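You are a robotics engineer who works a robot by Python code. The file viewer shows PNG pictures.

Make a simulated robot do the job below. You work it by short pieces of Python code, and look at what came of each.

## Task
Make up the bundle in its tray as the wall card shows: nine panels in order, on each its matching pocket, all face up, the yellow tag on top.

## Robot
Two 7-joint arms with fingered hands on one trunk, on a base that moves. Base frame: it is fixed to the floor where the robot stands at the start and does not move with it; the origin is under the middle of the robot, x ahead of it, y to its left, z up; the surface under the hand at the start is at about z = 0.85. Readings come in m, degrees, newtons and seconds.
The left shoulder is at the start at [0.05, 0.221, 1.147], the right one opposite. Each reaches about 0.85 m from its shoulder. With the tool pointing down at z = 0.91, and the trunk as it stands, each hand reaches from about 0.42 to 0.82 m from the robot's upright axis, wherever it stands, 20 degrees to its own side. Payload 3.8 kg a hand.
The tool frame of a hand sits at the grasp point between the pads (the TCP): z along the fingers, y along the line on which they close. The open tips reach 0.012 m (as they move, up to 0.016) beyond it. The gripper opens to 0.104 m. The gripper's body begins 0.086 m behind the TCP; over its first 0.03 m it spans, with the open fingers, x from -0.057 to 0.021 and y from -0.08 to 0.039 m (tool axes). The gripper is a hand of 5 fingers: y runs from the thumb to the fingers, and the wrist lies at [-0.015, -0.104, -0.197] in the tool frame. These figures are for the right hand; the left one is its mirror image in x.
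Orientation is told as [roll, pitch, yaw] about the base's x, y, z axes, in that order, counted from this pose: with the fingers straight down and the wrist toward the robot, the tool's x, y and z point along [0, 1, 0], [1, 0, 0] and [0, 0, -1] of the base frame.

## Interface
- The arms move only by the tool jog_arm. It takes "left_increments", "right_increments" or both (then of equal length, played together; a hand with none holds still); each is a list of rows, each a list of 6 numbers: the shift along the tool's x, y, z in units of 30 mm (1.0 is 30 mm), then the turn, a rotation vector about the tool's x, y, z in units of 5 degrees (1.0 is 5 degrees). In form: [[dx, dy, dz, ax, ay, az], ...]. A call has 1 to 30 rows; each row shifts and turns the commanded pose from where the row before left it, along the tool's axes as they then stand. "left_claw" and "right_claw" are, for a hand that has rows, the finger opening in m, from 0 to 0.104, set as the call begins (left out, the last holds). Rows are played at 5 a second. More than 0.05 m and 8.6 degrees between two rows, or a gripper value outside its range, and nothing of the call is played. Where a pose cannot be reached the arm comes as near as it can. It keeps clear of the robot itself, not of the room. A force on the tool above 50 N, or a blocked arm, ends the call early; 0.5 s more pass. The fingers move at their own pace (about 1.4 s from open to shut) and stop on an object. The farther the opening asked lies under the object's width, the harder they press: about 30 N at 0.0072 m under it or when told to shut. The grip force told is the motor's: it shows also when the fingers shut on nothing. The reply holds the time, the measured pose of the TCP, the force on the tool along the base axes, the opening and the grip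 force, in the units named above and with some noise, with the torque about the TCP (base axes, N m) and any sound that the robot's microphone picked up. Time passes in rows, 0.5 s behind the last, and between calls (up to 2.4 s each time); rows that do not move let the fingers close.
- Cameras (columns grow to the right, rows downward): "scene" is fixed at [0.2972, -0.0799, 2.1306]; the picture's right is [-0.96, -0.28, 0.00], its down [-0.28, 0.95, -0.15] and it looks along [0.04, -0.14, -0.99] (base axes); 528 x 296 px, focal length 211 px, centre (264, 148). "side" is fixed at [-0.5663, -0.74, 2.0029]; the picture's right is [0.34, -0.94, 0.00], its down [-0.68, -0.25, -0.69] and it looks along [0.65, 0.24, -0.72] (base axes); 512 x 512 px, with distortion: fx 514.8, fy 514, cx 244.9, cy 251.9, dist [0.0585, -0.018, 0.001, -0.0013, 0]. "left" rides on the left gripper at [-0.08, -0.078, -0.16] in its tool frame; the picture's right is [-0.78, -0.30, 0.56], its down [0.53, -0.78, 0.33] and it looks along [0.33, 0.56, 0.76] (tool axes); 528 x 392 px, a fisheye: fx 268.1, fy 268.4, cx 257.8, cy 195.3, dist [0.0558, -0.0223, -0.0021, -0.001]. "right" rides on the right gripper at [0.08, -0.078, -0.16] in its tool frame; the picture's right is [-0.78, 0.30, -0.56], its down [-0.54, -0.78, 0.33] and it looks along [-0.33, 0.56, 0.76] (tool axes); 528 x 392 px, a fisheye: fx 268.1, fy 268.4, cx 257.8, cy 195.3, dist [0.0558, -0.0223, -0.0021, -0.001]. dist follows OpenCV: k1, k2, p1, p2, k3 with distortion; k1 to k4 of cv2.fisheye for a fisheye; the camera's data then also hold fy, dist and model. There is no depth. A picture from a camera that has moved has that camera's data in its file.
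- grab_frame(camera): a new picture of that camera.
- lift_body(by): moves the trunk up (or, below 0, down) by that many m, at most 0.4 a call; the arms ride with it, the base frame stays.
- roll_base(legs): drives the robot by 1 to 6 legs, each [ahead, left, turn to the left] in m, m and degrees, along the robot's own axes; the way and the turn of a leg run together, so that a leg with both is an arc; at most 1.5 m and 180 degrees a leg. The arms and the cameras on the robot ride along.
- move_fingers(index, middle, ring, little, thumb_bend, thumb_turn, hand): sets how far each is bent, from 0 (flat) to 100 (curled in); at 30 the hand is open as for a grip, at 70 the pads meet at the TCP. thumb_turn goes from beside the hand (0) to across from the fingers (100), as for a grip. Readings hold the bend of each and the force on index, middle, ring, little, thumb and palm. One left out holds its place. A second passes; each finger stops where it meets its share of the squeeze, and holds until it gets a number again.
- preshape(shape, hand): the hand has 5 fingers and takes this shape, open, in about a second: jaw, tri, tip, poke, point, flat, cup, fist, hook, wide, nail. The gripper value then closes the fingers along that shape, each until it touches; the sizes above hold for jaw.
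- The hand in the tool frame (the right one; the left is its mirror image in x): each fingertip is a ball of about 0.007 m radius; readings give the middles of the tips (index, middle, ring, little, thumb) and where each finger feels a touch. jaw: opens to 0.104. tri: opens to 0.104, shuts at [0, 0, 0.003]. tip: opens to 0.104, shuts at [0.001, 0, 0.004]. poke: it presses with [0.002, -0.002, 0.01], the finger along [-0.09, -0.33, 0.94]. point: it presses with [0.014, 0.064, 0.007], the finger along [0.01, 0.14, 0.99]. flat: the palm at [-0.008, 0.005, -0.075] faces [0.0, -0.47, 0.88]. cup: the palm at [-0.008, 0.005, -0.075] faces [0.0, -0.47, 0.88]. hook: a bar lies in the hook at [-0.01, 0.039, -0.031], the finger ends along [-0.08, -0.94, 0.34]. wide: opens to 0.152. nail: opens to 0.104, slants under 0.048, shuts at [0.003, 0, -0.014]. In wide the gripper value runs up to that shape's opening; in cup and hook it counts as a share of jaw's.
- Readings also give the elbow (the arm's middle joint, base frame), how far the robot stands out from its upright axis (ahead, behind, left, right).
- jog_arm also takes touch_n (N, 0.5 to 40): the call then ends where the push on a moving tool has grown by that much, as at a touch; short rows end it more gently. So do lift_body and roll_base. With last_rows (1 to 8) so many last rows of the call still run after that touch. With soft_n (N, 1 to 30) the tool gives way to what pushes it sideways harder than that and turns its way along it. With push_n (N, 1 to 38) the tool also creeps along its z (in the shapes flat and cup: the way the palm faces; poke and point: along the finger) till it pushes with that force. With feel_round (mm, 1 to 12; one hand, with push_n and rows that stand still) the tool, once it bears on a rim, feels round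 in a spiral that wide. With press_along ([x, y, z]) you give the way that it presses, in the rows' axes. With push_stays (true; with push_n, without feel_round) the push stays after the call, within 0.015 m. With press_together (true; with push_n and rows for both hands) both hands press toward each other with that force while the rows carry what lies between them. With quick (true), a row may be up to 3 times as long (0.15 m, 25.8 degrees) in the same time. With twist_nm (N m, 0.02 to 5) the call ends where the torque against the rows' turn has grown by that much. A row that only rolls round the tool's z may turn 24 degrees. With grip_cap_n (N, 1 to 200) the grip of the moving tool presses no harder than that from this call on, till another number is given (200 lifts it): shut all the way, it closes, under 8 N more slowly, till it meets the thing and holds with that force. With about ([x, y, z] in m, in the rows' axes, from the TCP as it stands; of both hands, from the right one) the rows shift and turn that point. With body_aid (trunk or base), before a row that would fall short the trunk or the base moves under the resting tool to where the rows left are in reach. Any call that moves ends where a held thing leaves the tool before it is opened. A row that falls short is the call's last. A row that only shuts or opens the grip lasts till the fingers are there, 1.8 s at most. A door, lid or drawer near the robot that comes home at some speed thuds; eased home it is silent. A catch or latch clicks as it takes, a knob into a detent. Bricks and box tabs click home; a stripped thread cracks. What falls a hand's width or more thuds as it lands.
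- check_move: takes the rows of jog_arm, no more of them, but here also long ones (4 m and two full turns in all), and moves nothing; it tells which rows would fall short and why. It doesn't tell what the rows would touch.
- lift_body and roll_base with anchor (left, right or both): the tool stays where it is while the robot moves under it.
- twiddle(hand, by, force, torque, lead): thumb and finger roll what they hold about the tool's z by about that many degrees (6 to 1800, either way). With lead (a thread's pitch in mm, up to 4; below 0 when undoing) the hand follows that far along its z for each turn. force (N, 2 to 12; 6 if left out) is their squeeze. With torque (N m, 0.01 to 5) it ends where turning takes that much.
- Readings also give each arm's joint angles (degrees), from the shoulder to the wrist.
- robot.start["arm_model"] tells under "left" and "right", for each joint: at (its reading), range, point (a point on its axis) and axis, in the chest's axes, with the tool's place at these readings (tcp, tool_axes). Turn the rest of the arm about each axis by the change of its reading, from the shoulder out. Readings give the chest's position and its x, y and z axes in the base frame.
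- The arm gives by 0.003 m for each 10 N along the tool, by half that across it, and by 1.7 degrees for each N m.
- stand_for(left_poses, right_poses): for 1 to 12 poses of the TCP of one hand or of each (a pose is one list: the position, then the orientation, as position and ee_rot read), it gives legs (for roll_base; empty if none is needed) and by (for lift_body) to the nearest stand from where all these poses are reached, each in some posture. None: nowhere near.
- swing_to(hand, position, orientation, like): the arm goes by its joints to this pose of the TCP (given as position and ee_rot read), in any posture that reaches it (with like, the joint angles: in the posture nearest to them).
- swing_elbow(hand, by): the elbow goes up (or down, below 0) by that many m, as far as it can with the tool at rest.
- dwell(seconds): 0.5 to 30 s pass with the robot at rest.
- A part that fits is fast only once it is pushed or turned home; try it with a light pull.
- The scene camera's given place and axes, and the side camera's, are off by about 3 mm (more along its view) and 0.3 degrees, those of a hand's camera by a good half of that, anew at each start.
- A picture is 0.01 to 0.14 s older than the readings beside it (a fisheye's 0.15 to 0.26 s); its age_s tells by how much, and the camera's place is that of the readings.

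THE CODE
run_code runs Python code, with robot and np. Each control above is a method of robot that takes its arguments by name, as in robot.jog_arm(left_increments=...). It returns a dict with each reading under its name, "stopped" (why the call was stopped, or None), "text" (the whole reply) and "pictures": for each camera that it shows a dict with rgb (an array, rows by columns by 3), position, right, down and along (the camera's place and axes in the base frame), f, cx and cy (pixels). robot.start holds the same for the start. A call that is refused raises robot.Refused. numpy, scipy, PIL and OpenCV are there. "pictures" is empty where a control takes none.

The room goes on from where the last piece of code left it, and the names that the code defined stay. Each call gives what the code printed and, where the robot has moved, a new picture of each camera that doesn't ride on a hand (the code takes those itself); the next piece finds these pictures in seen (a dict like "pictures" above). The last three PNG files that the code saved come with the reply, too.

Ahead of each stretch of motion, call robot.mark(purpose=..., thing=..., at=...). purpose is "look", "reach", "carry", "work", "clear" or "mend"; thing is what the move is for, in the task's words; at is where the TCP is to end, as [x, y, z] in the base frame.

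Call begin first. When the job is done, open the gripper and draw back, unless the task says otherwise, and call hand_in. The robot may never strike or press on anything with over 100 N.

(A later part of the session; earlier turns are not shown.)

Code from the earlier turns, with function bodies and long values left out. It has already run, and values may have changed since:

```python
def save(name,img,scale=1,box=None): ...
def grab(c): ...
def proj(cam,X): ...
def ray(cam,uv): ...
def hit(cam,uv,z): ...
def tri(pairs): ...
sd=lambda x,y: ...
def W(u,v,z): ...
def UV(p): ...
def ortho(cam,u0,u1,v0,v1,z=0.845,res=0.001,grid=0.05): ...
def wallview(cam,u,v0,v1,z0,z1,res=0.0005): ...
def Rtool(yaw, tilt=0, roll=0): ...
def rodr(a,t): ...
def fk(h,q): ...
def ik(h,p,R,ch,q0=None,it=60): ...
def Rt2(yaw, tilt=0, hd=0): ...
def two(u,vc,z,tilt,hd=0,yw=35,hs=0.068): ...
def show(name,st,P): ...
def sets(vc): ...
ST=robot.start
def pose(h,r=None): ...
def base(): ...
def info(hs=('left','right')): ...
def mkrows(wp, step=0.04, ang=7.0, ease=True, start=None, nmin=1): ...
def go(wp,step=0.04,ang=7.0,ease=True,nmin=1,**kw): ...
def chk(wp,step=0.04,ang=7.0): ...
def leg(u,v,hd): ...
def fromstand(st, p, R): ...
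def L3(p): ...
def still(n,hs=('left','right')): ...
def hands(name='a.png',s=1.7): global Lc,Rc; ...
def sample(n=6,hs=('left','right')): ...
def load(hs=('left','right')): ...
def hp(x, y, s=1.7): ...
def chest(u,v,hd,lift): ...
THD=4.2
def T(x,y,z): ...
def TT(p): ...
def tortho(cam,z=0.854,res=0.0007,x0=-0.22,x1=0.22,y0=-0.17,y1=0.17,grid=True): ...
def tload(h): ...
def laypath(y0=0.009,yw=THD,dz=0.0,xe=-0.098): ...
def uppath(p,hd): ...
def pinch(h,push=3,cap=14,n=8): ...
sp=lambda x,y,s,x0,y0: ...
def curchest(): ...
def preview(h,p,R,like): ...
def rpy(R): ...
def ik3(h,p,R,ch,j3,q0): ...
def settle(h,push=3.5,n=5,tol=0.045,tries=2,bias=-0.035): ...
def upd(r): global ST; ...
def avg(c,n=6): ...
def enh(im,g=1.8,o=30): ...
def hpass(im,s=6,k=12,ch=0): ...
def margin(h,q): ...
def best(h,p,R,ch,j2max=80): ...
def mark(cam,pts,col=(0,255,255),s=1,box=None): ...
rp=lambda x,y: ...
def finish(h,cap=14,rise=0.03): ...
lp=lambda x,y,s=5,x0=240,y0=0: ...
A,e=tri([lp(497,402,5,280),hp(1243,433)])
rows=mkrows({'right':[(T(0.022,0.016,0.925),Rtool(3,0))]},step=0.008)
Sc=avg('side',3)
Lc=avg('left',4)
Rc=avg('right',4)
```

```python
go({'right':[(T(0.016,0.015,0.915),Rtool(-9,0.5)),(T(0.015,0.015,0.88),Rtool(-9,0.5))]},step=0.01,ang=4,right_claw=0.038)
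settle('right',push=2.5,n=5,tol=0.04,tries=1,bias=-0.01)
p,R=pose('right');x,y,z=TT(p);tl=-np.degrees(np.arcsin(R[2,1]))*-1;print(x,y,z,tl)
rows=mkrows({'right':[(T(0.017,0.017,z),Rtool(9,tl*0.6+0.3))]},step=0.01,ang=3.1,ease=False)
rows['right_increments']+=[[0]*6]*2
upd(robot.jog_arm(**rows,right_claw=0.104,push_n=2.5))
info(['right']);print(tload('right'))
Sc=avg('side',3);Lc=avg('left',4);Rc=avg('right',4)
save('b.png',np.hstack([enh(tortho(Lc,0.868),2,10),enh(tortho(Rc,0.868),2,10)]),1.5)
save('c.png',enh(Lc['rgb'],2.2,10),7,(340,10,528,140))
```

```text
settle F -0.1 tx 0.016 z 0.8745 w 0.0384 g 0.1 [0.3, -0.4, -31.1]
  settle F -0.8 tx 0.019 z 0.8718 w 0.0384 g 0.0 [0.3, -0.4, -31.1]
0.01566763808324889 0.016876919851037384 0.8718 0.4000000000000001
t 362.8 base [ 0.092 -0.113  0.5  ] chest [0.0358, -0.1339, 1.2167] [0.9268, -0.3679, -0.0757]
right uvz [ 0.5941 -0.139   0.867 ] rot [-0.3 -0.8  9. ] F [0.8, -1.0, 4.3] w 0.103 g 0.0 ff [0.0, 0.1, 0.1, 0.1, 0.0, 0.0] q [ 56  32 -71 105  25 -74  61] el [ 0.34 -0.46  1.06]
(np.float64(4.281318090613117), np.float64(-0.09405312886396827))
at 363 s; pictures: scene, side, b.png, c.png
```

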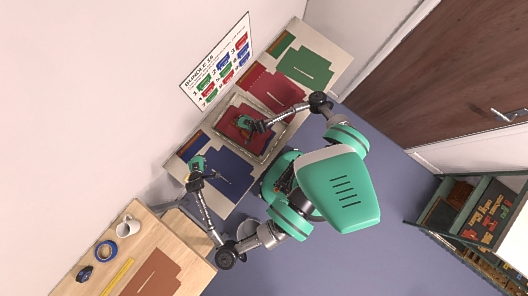

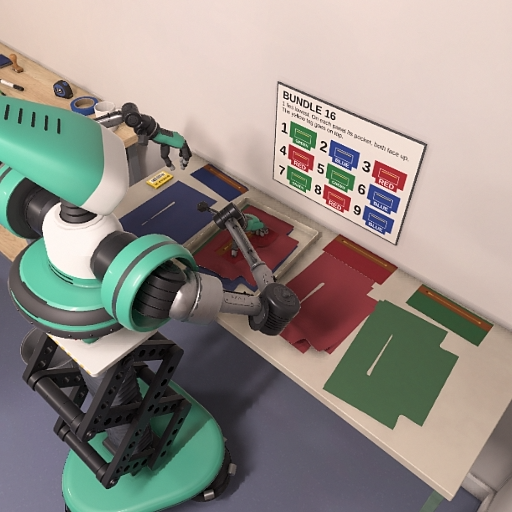

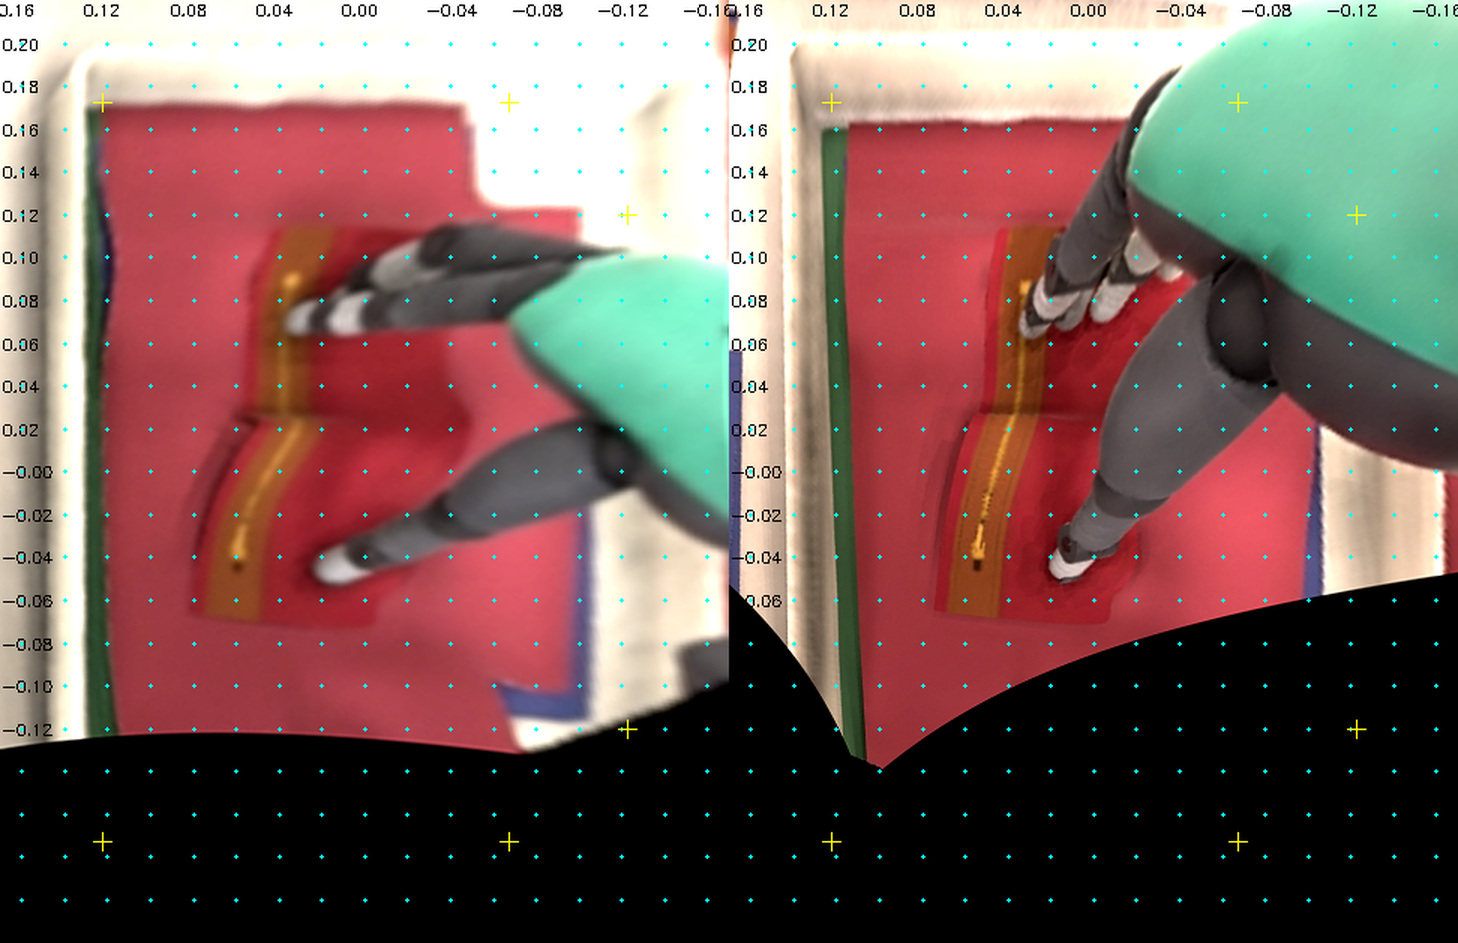

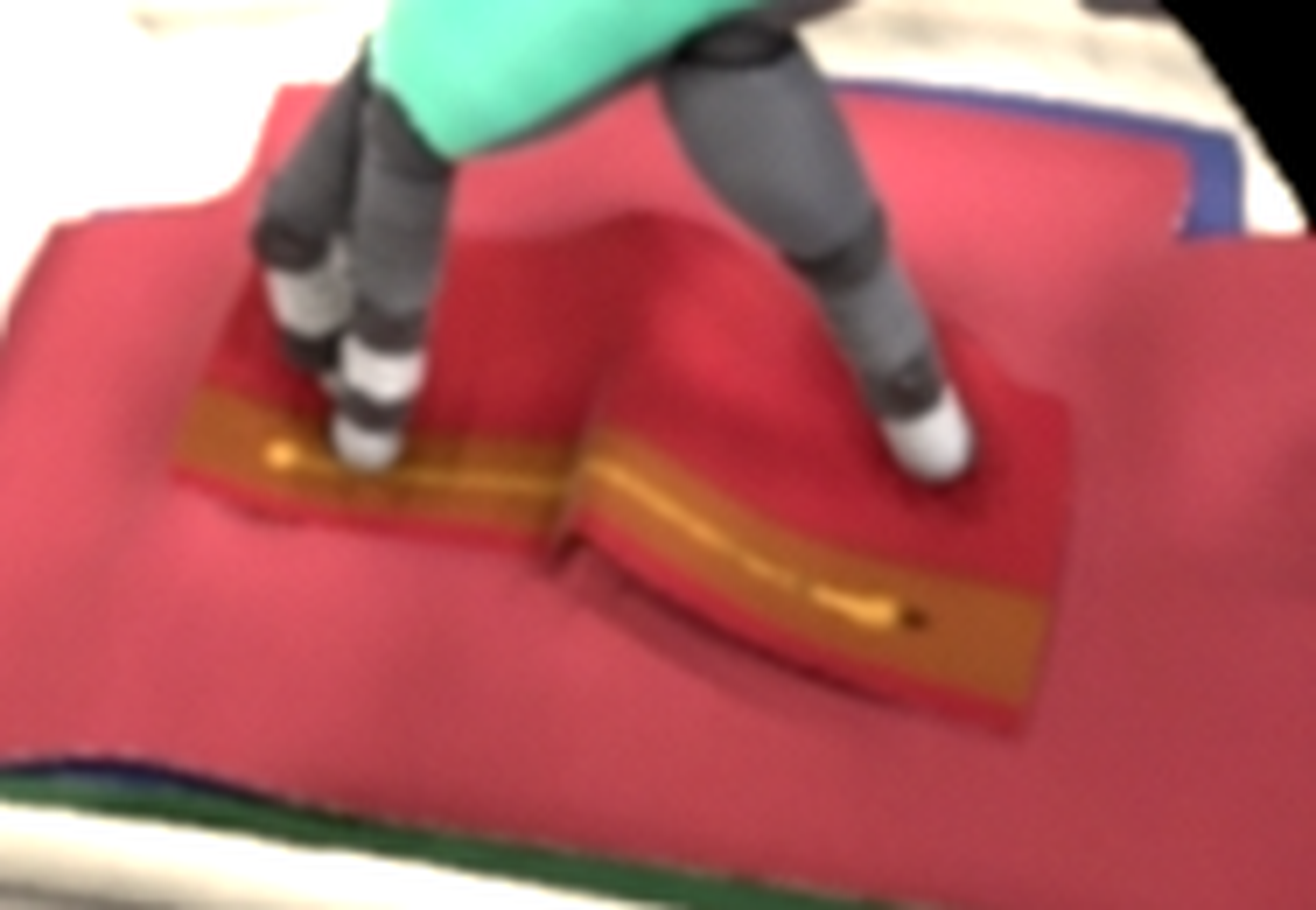

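```python
robot.mark(purpose='work',thing='red pocket, pat its ridge',at=list(map(float,T(-0.05,0.02,0.871))))
go({'right':[(T(0.014,0.018,0.90),Rtool(7,-1)),(T(-0.032,0.022,0.912),Rtool(4,-2)),(T(-0.038,0.022,0.895),Rtool(4,-2)),(T(-0.05,0.022,0.872),Rtool(4,-2))]},step=0.014)
print(tload('right'))
robot.mark(purpose='reach',thing='red panel 4',at=list(map(float,W(0.48,-0.44,0.866))))
wp={'right':[(T(-0.05,0.018,0.92),Rtool(4,0)),(W(0.52,-0.28,0.97),Rtool(8,2)),(W(0.50,-0.42,0.97),Rtool(8,1))]}
r=chk(wp,0.035)
if 'every row is in reach' in r['text']: go(wp,step=0.035,right_claw=0.085,grip_cap_n=14)
info(['right'])
Sc=avg('side',3);Lc=avg('left',4);Rc=avg('right',4)
save('b.png',np.hstack([enh(tortho(Lc,0.865),2,10),enh(tortho(Sc,0.865),1.6,10)]),1.5)
save('a.png',np.hstack([enh(ortho(Rc,0.33,0.85,-0.65,-0.27,0.853,0.0006)),enh(ortho(Sc,0.33,0.85,-0.65,-0.27,0.853,0.0006))]),1.2)
save('c.png',enh(Lc['rgb'],2.2,10),6,(300,10,528,160))
```

```text
(np.float64(-0.3020856174850898), np.float64(-0.03162250485262239))
every row is in reach
right fingertips at the last pose, as now bent (base frame): [[0.363, -0.586, 0.967], [0.359, -0.603, 0.966], [0.355, -0.618, 0.97], [0.349, -0.633, 0.989], [0.247, -0.563, 0.967]]
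t 368.4 base [ 0.092 -0.113  0.5  ] chest [0.0355, -0.135, 1.2179] [0.9268, -0.368, -0.0753]
right uvz [ 0.5008 -0.4213  0.9694] rot [-0.1 -0.7  8.1] F [-0.5, -1.0, -1.2] w 0.086 g 0.0 ff [0.0, 0.1, 0.0, 0.0, 0.0, 0.0] q [ 45  99 -53 134  61 -46  43] el [ 0.13 -0.62  1.24]
at 368 s; pictures: scene, side, b.png, a.png, c.png
```

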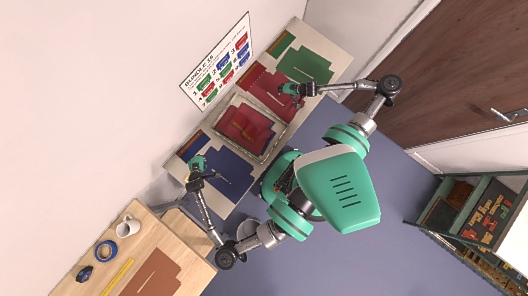

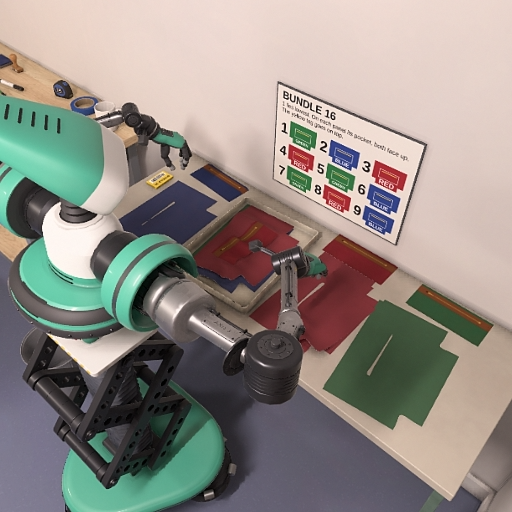

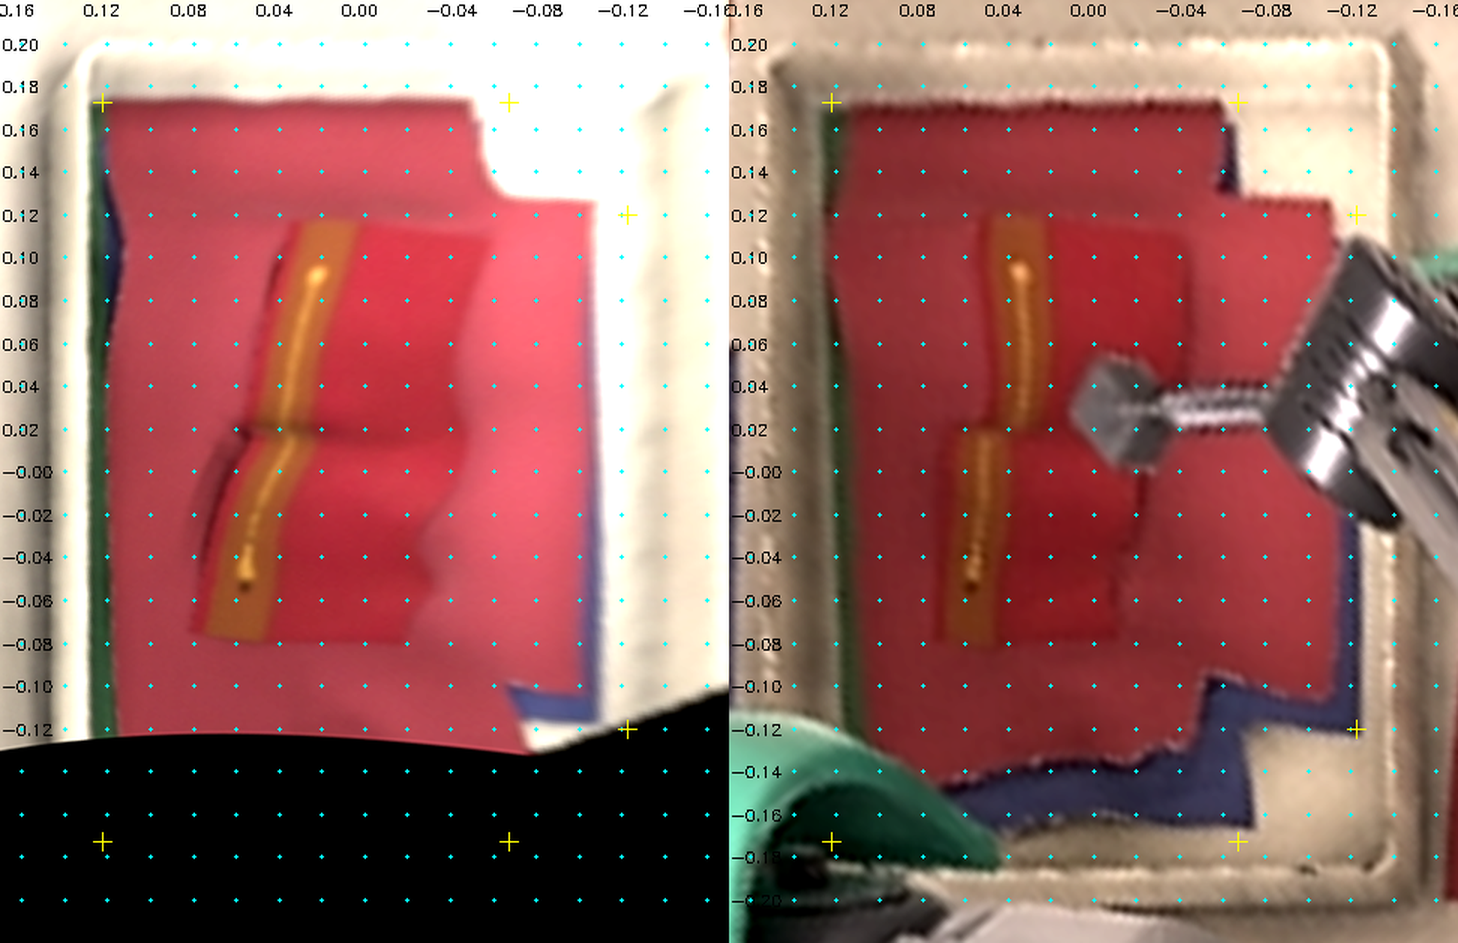

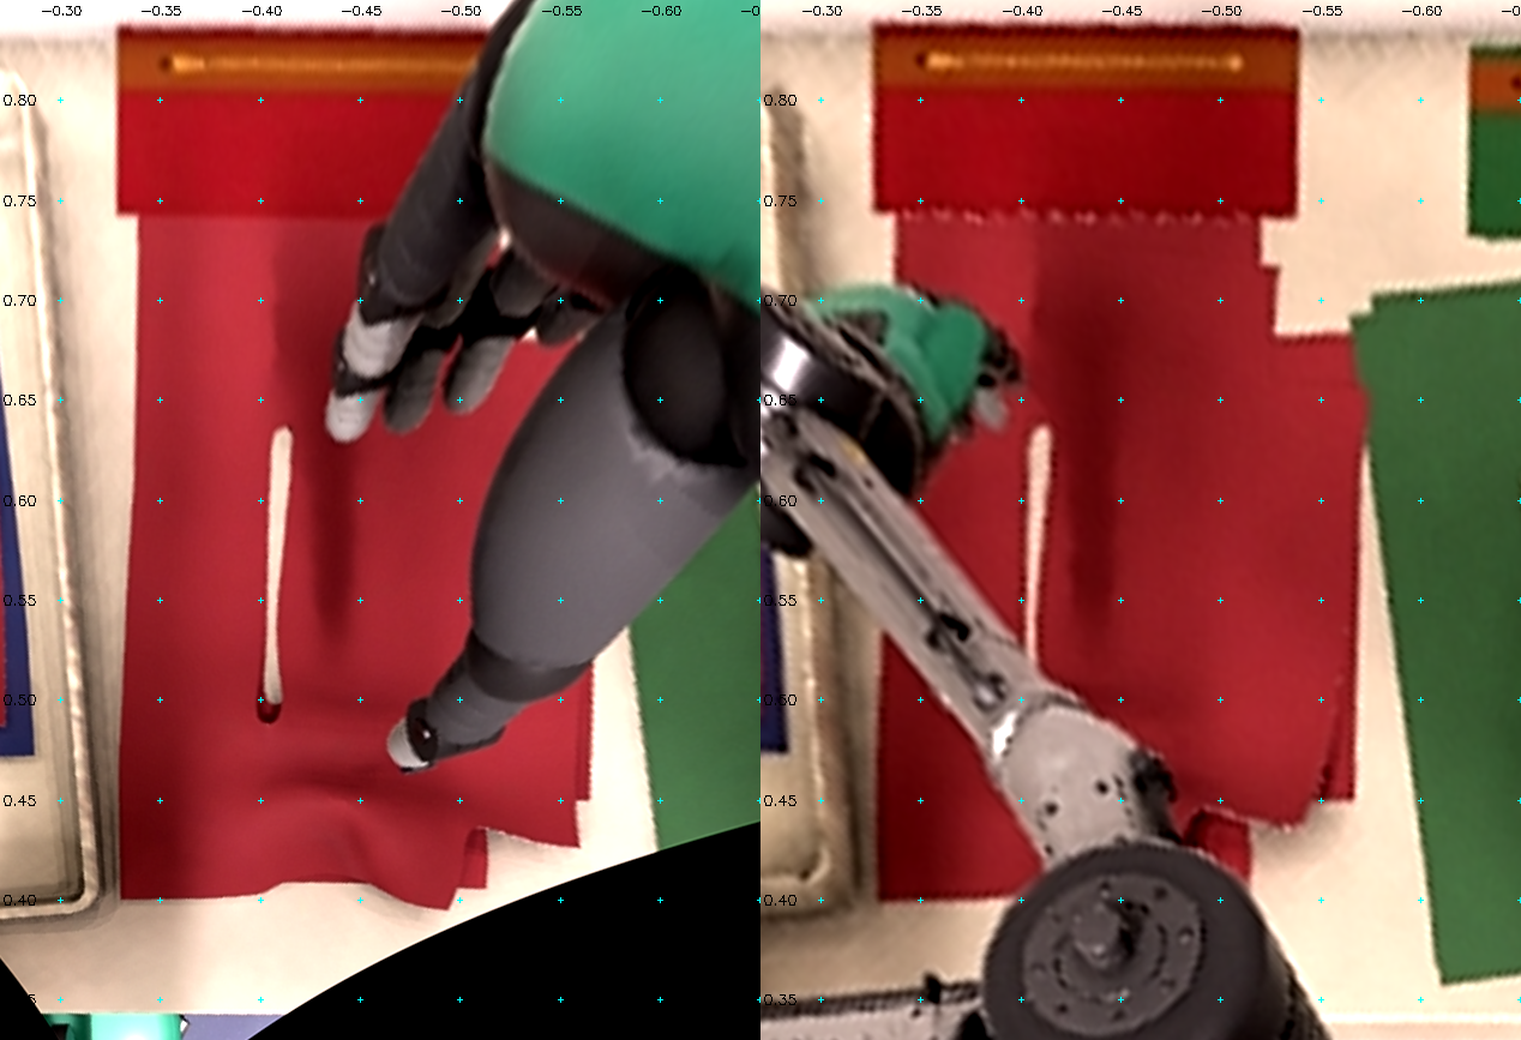

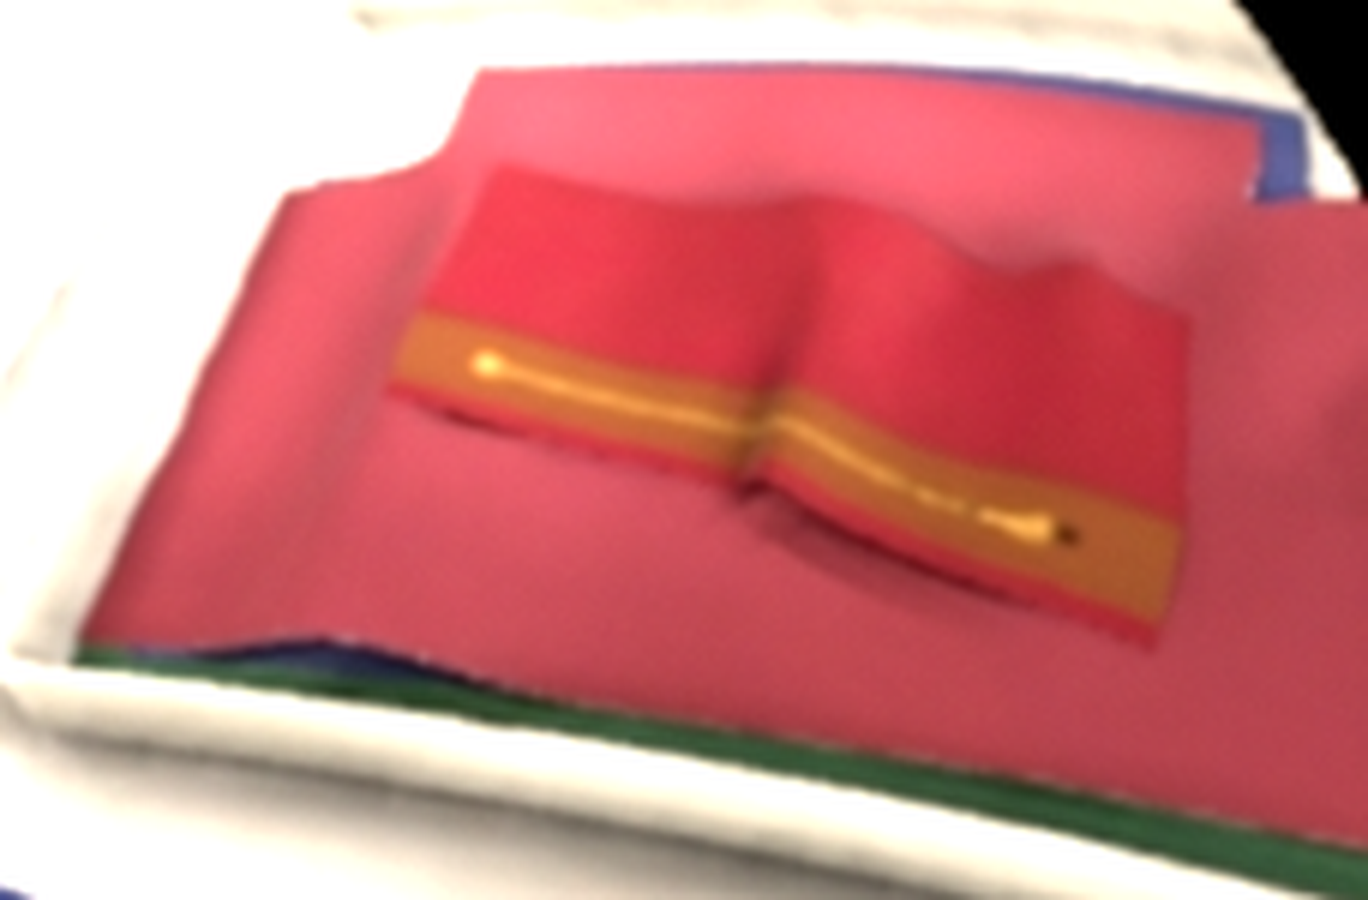

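```python
upd(robot.swing_elbow(hand='right',by=-0.2))
go({'right':[(W(0.476,-0.434,0.91),Rtool(0,0.5)),(W(0.473,-0.435,0.866),Rtool(-1.5,0.5))]},step=0.025)
settle('right',push=2.0,n=5,tol=0.04,bias=-0.015)
print(ST.get('right_mean force'))
upd(robot.jog_arm(**still(4,['right']),right_claw=0.055))
info(['right']);print(tload('right'),ST.get('right_mean force'))
Sc=grab('side')
save('a.png',Sc['rgb'],6,(230,235,400,375))
Rc=grab('right')
save('b.png',Rc['rgb'],2.5)
```

```text
settle F 1.9 tx 0.002 z 0.8621 w 0.0858 g 0.2 [0.3, -0.6, -23.7]
[0.02, 0.07, 0.35]
t 375.7 base [ 0.092 -0.113  0.5  ] chest [0.0356, -0.1351, 1.2174] [0.9268, -0.3679, -0.0757]
right uvz [ 0.4713 -0.435   0.8617] rot [ 0.3 -0.6 -1.5] F [1.1, -0.3, 1.7] w 0.0376 g 4.0 ff [0.0, 0.1, 0.1, 0.0, 0.0, 0.1] q [  75   95 -103  132   30  -43   67] el [ 0.13 -0.62  1.21]
(np.float64(1.6871967021508447), np.float64(-0.019432321188733566)) [0.07, 0.13, 1.79]
at 376 s; pictures: scene, side, a.png, b.png
```

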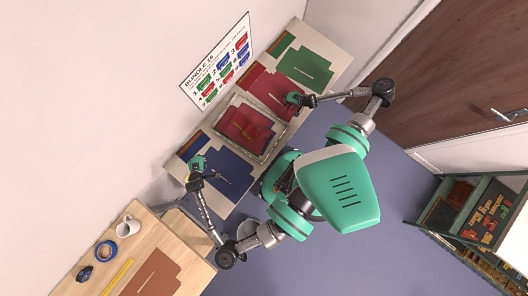

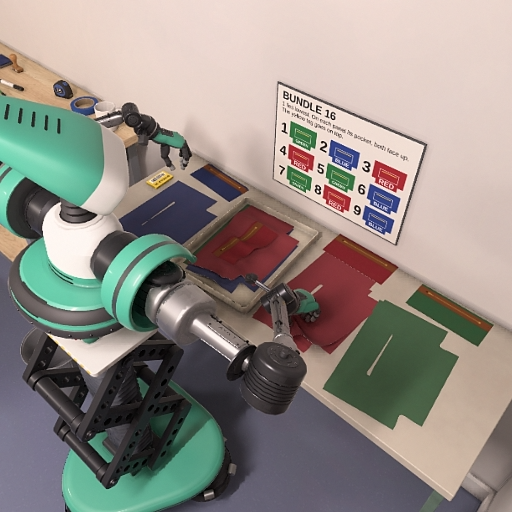

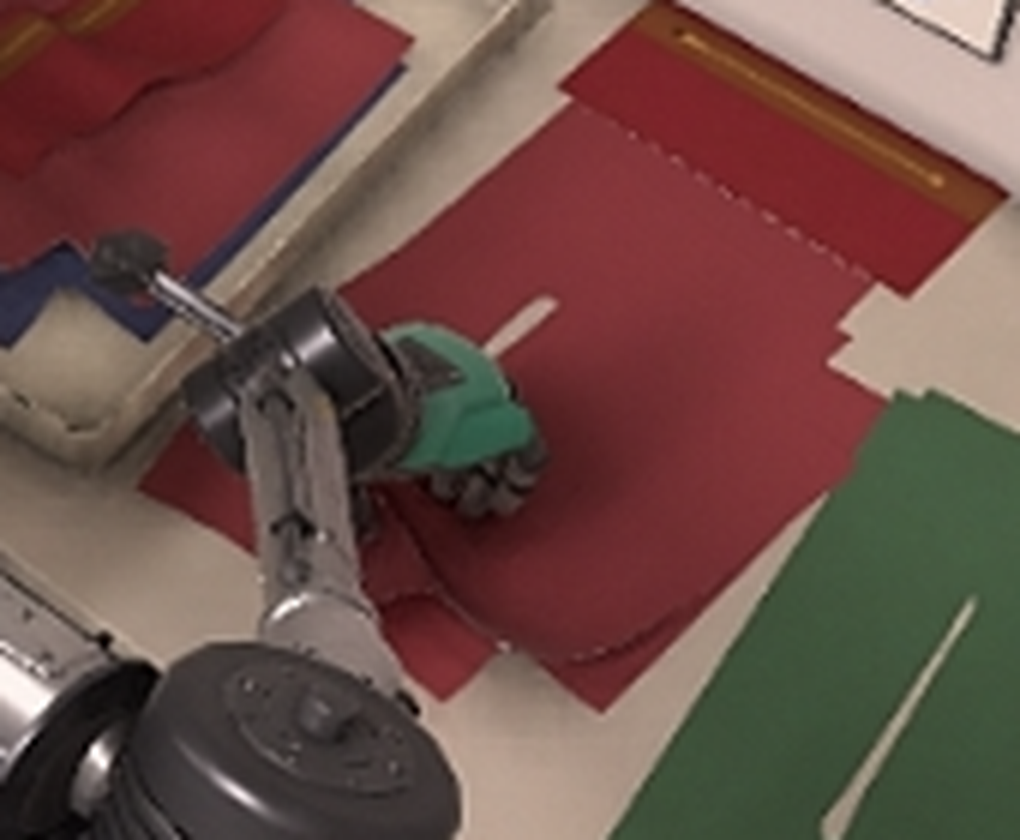

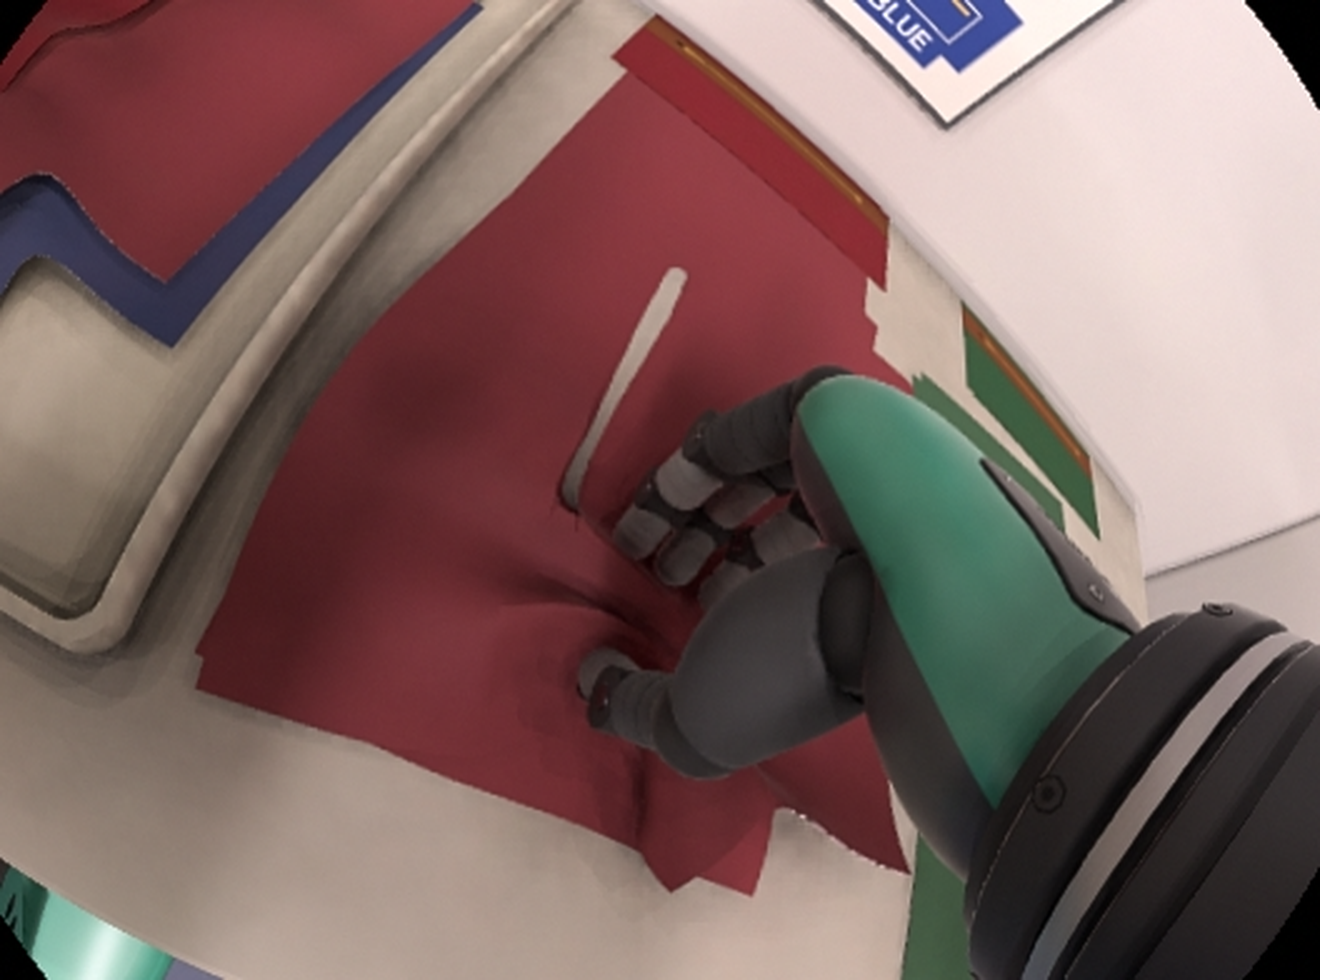

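```python
finish('right')
p,R=pose('right')
wp={'right':uppath(p,-1.5)+[(W(0.69,-0.30,1.185),Rtool(1,20)),(T(0.12,0.008,1.18),Rtool(THD,20))]}
r=chk(wp,0.035)
if 'every row is in reach' in r['text']:
    robot.mark(purpose='carry',thing='red panel 4',at=list(map(float,T(-0.06,0.008,0.872))))
    go(wp,step=0.035)
    info(['right'])
    upd(robot.dwell(seconds=0.5))
    Sc=grab('side');save('b.png',Sc['rgb'],4,(160,110,420,370))
    hands('a.png')
```

```text
w 0.0101 13.9 [ 2.389 -0.012]
every row is in reach
right fingertips at the last pose, as now bent (base frame): [[0.609, -0.392, 1.178], [0.602, -0.408, 1.178], [0.593, -0.423, 1.18], [0.586, -0.436, 1.192], [0.592, -0.392, 1.176]]
t 383.0 base [ 0.092 -0.113  0.5  ] chest [0.0358, -0.1343, 1.2189] [0.9268, -0.368, -0.0744]
right uvz [ 0.6997 -0.1389  1.1768] rot [ -0.2 -19.9   4. ] F [0.5, 0.3, -0.3] w 0.0068 g 13.6 ff [0.0, 0.0, 0.0, 0.0, 0.1, 0.0] q [102  30 -80  97  47 -76  65] el [ 0.39 -0.45  1.25]
at 384 s; pictures: scene, side, b.png, a.png
```

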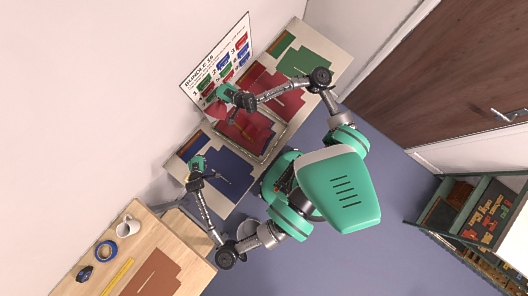

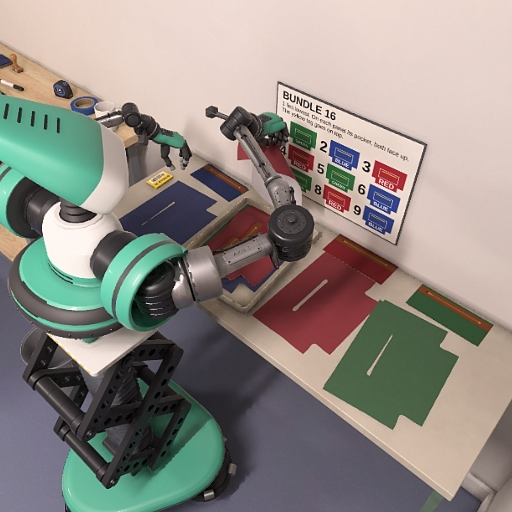

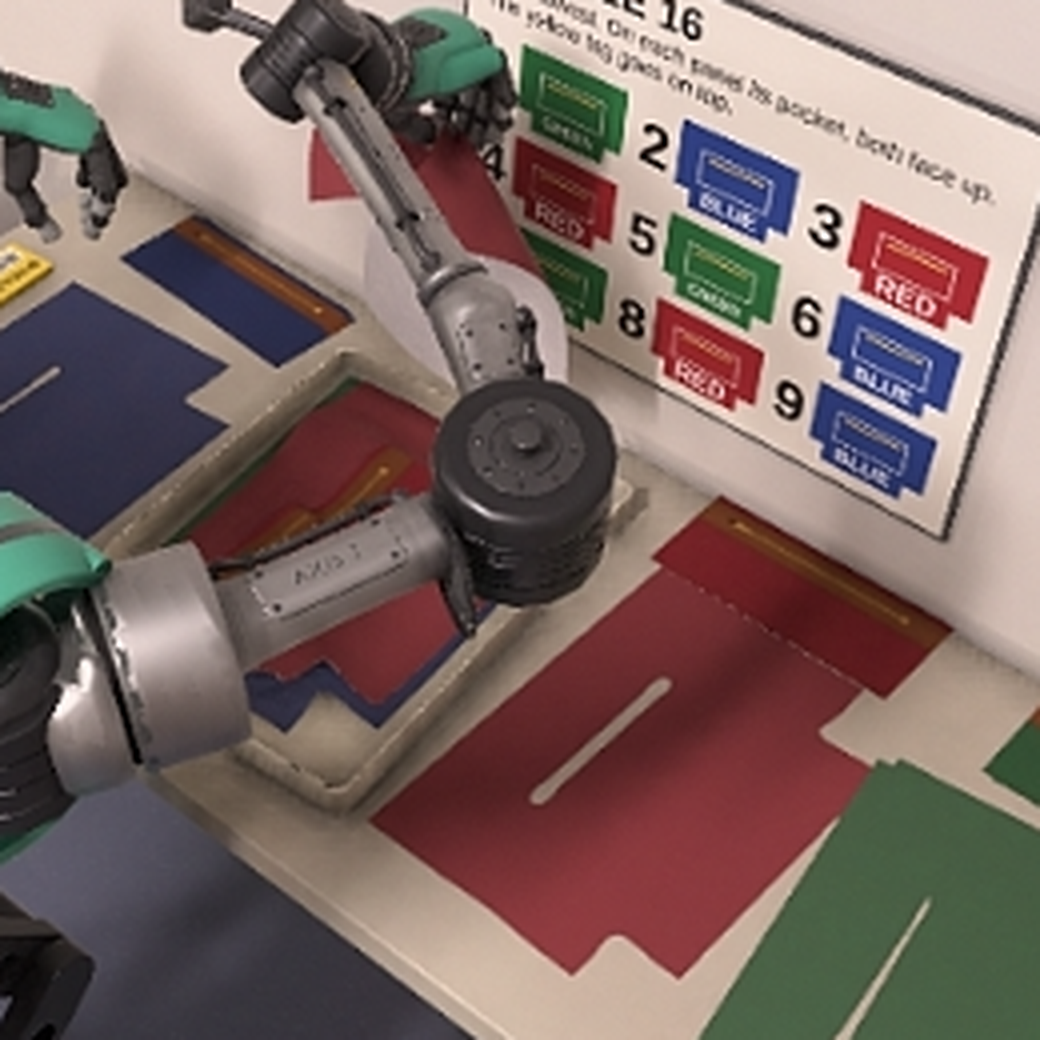

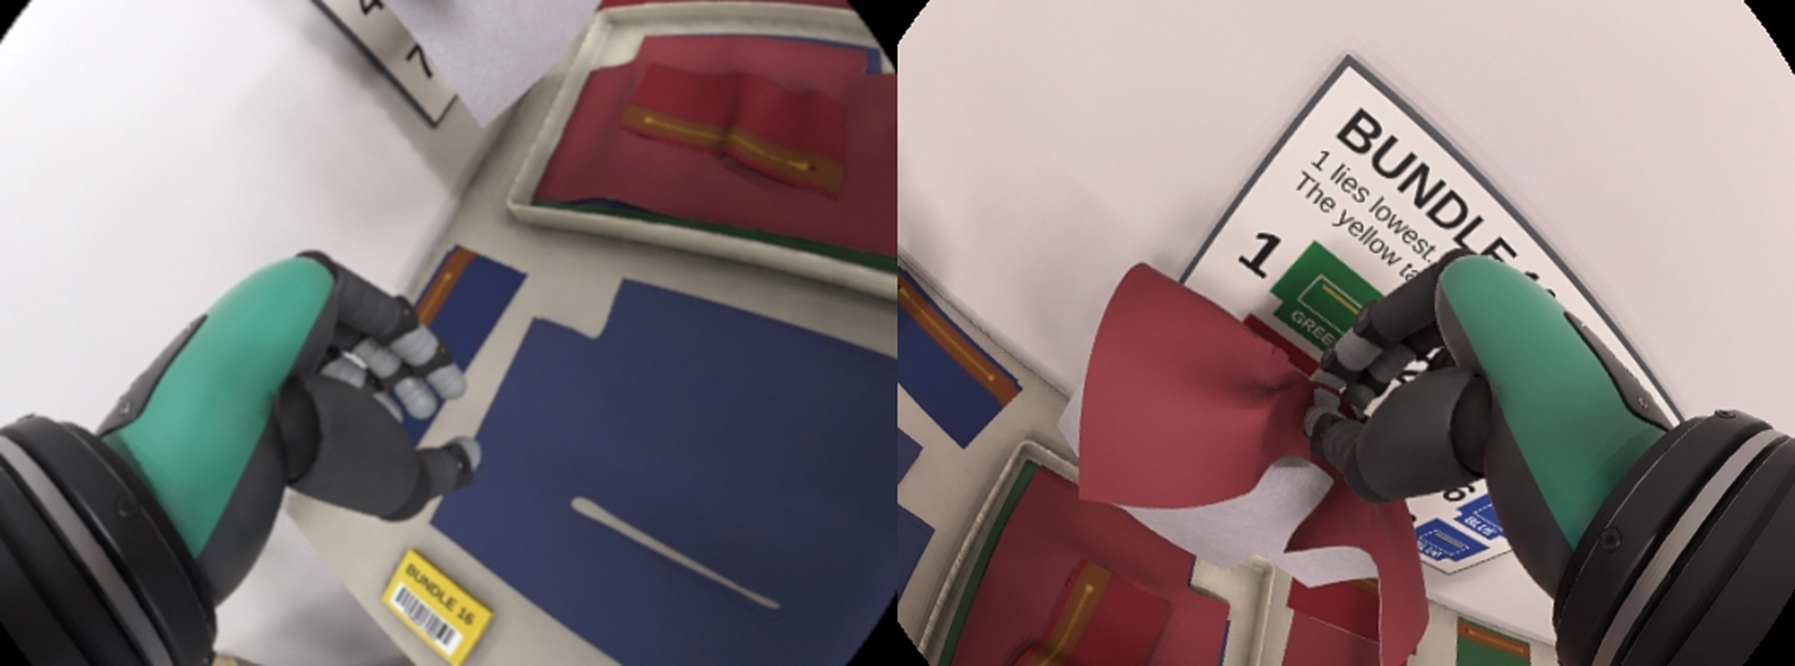

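```python
hands('a.png')
X,e=tri([hp(483,128),hp(1060,428)]);print(np.round(TT(X),3),e)
for z in (0.9,0.92,0.94,0.96): print(z,'L',np.round(TT(hit(*hp(483,128),z)),3),'R',np.round(TT(hit(*hp(1235,567),z)),3),'notch',np.round(TT(hit(*hp(1255,555),z)),3),'mid',np.round(TT(hit(*hp(1150,528),z)),3))
Tc=avg('scene',6);save('c.png',Tc['rgb'],9,(190,70,300,165))
save('b.png',enh(Rc['rgb'],1.4,10),5,(70,140,340,392))
```

```text
[0.18  0.112 0.948] [array([ 0.8, -0.1]), array([ 0. , -0.8])]
0.9 L [0.237 0.066 0.9  ] R [ 0.157 -0.091  0.9  ] notch [ 0.177 -0.109  0.9  ] mid [0.158 0.    0.9  ]
0.92 L [0.213 0.085 0.92 ] R [ 0.149 -0.082  0.92 ] notch [ 0.168 -0.099  0.92 ] mid [0.15  0.005 0.92 ]
0.94 L [0.19  0.104 0.94 ] R [ 0.141 -0.073  0.94 ] notch [ 0.159 -0.089  0.94 ] mid [0.142 0.009 0.94 ]
0.96 L [0.167 0.123 0.96 ] R [ 0.132 -0.064  0.96 ] notch [ 0.15 -0.08  0.96] mid [0.133 0.013 0.96 ]
at 384 s; pictures: a.png, c.png, b.png
```

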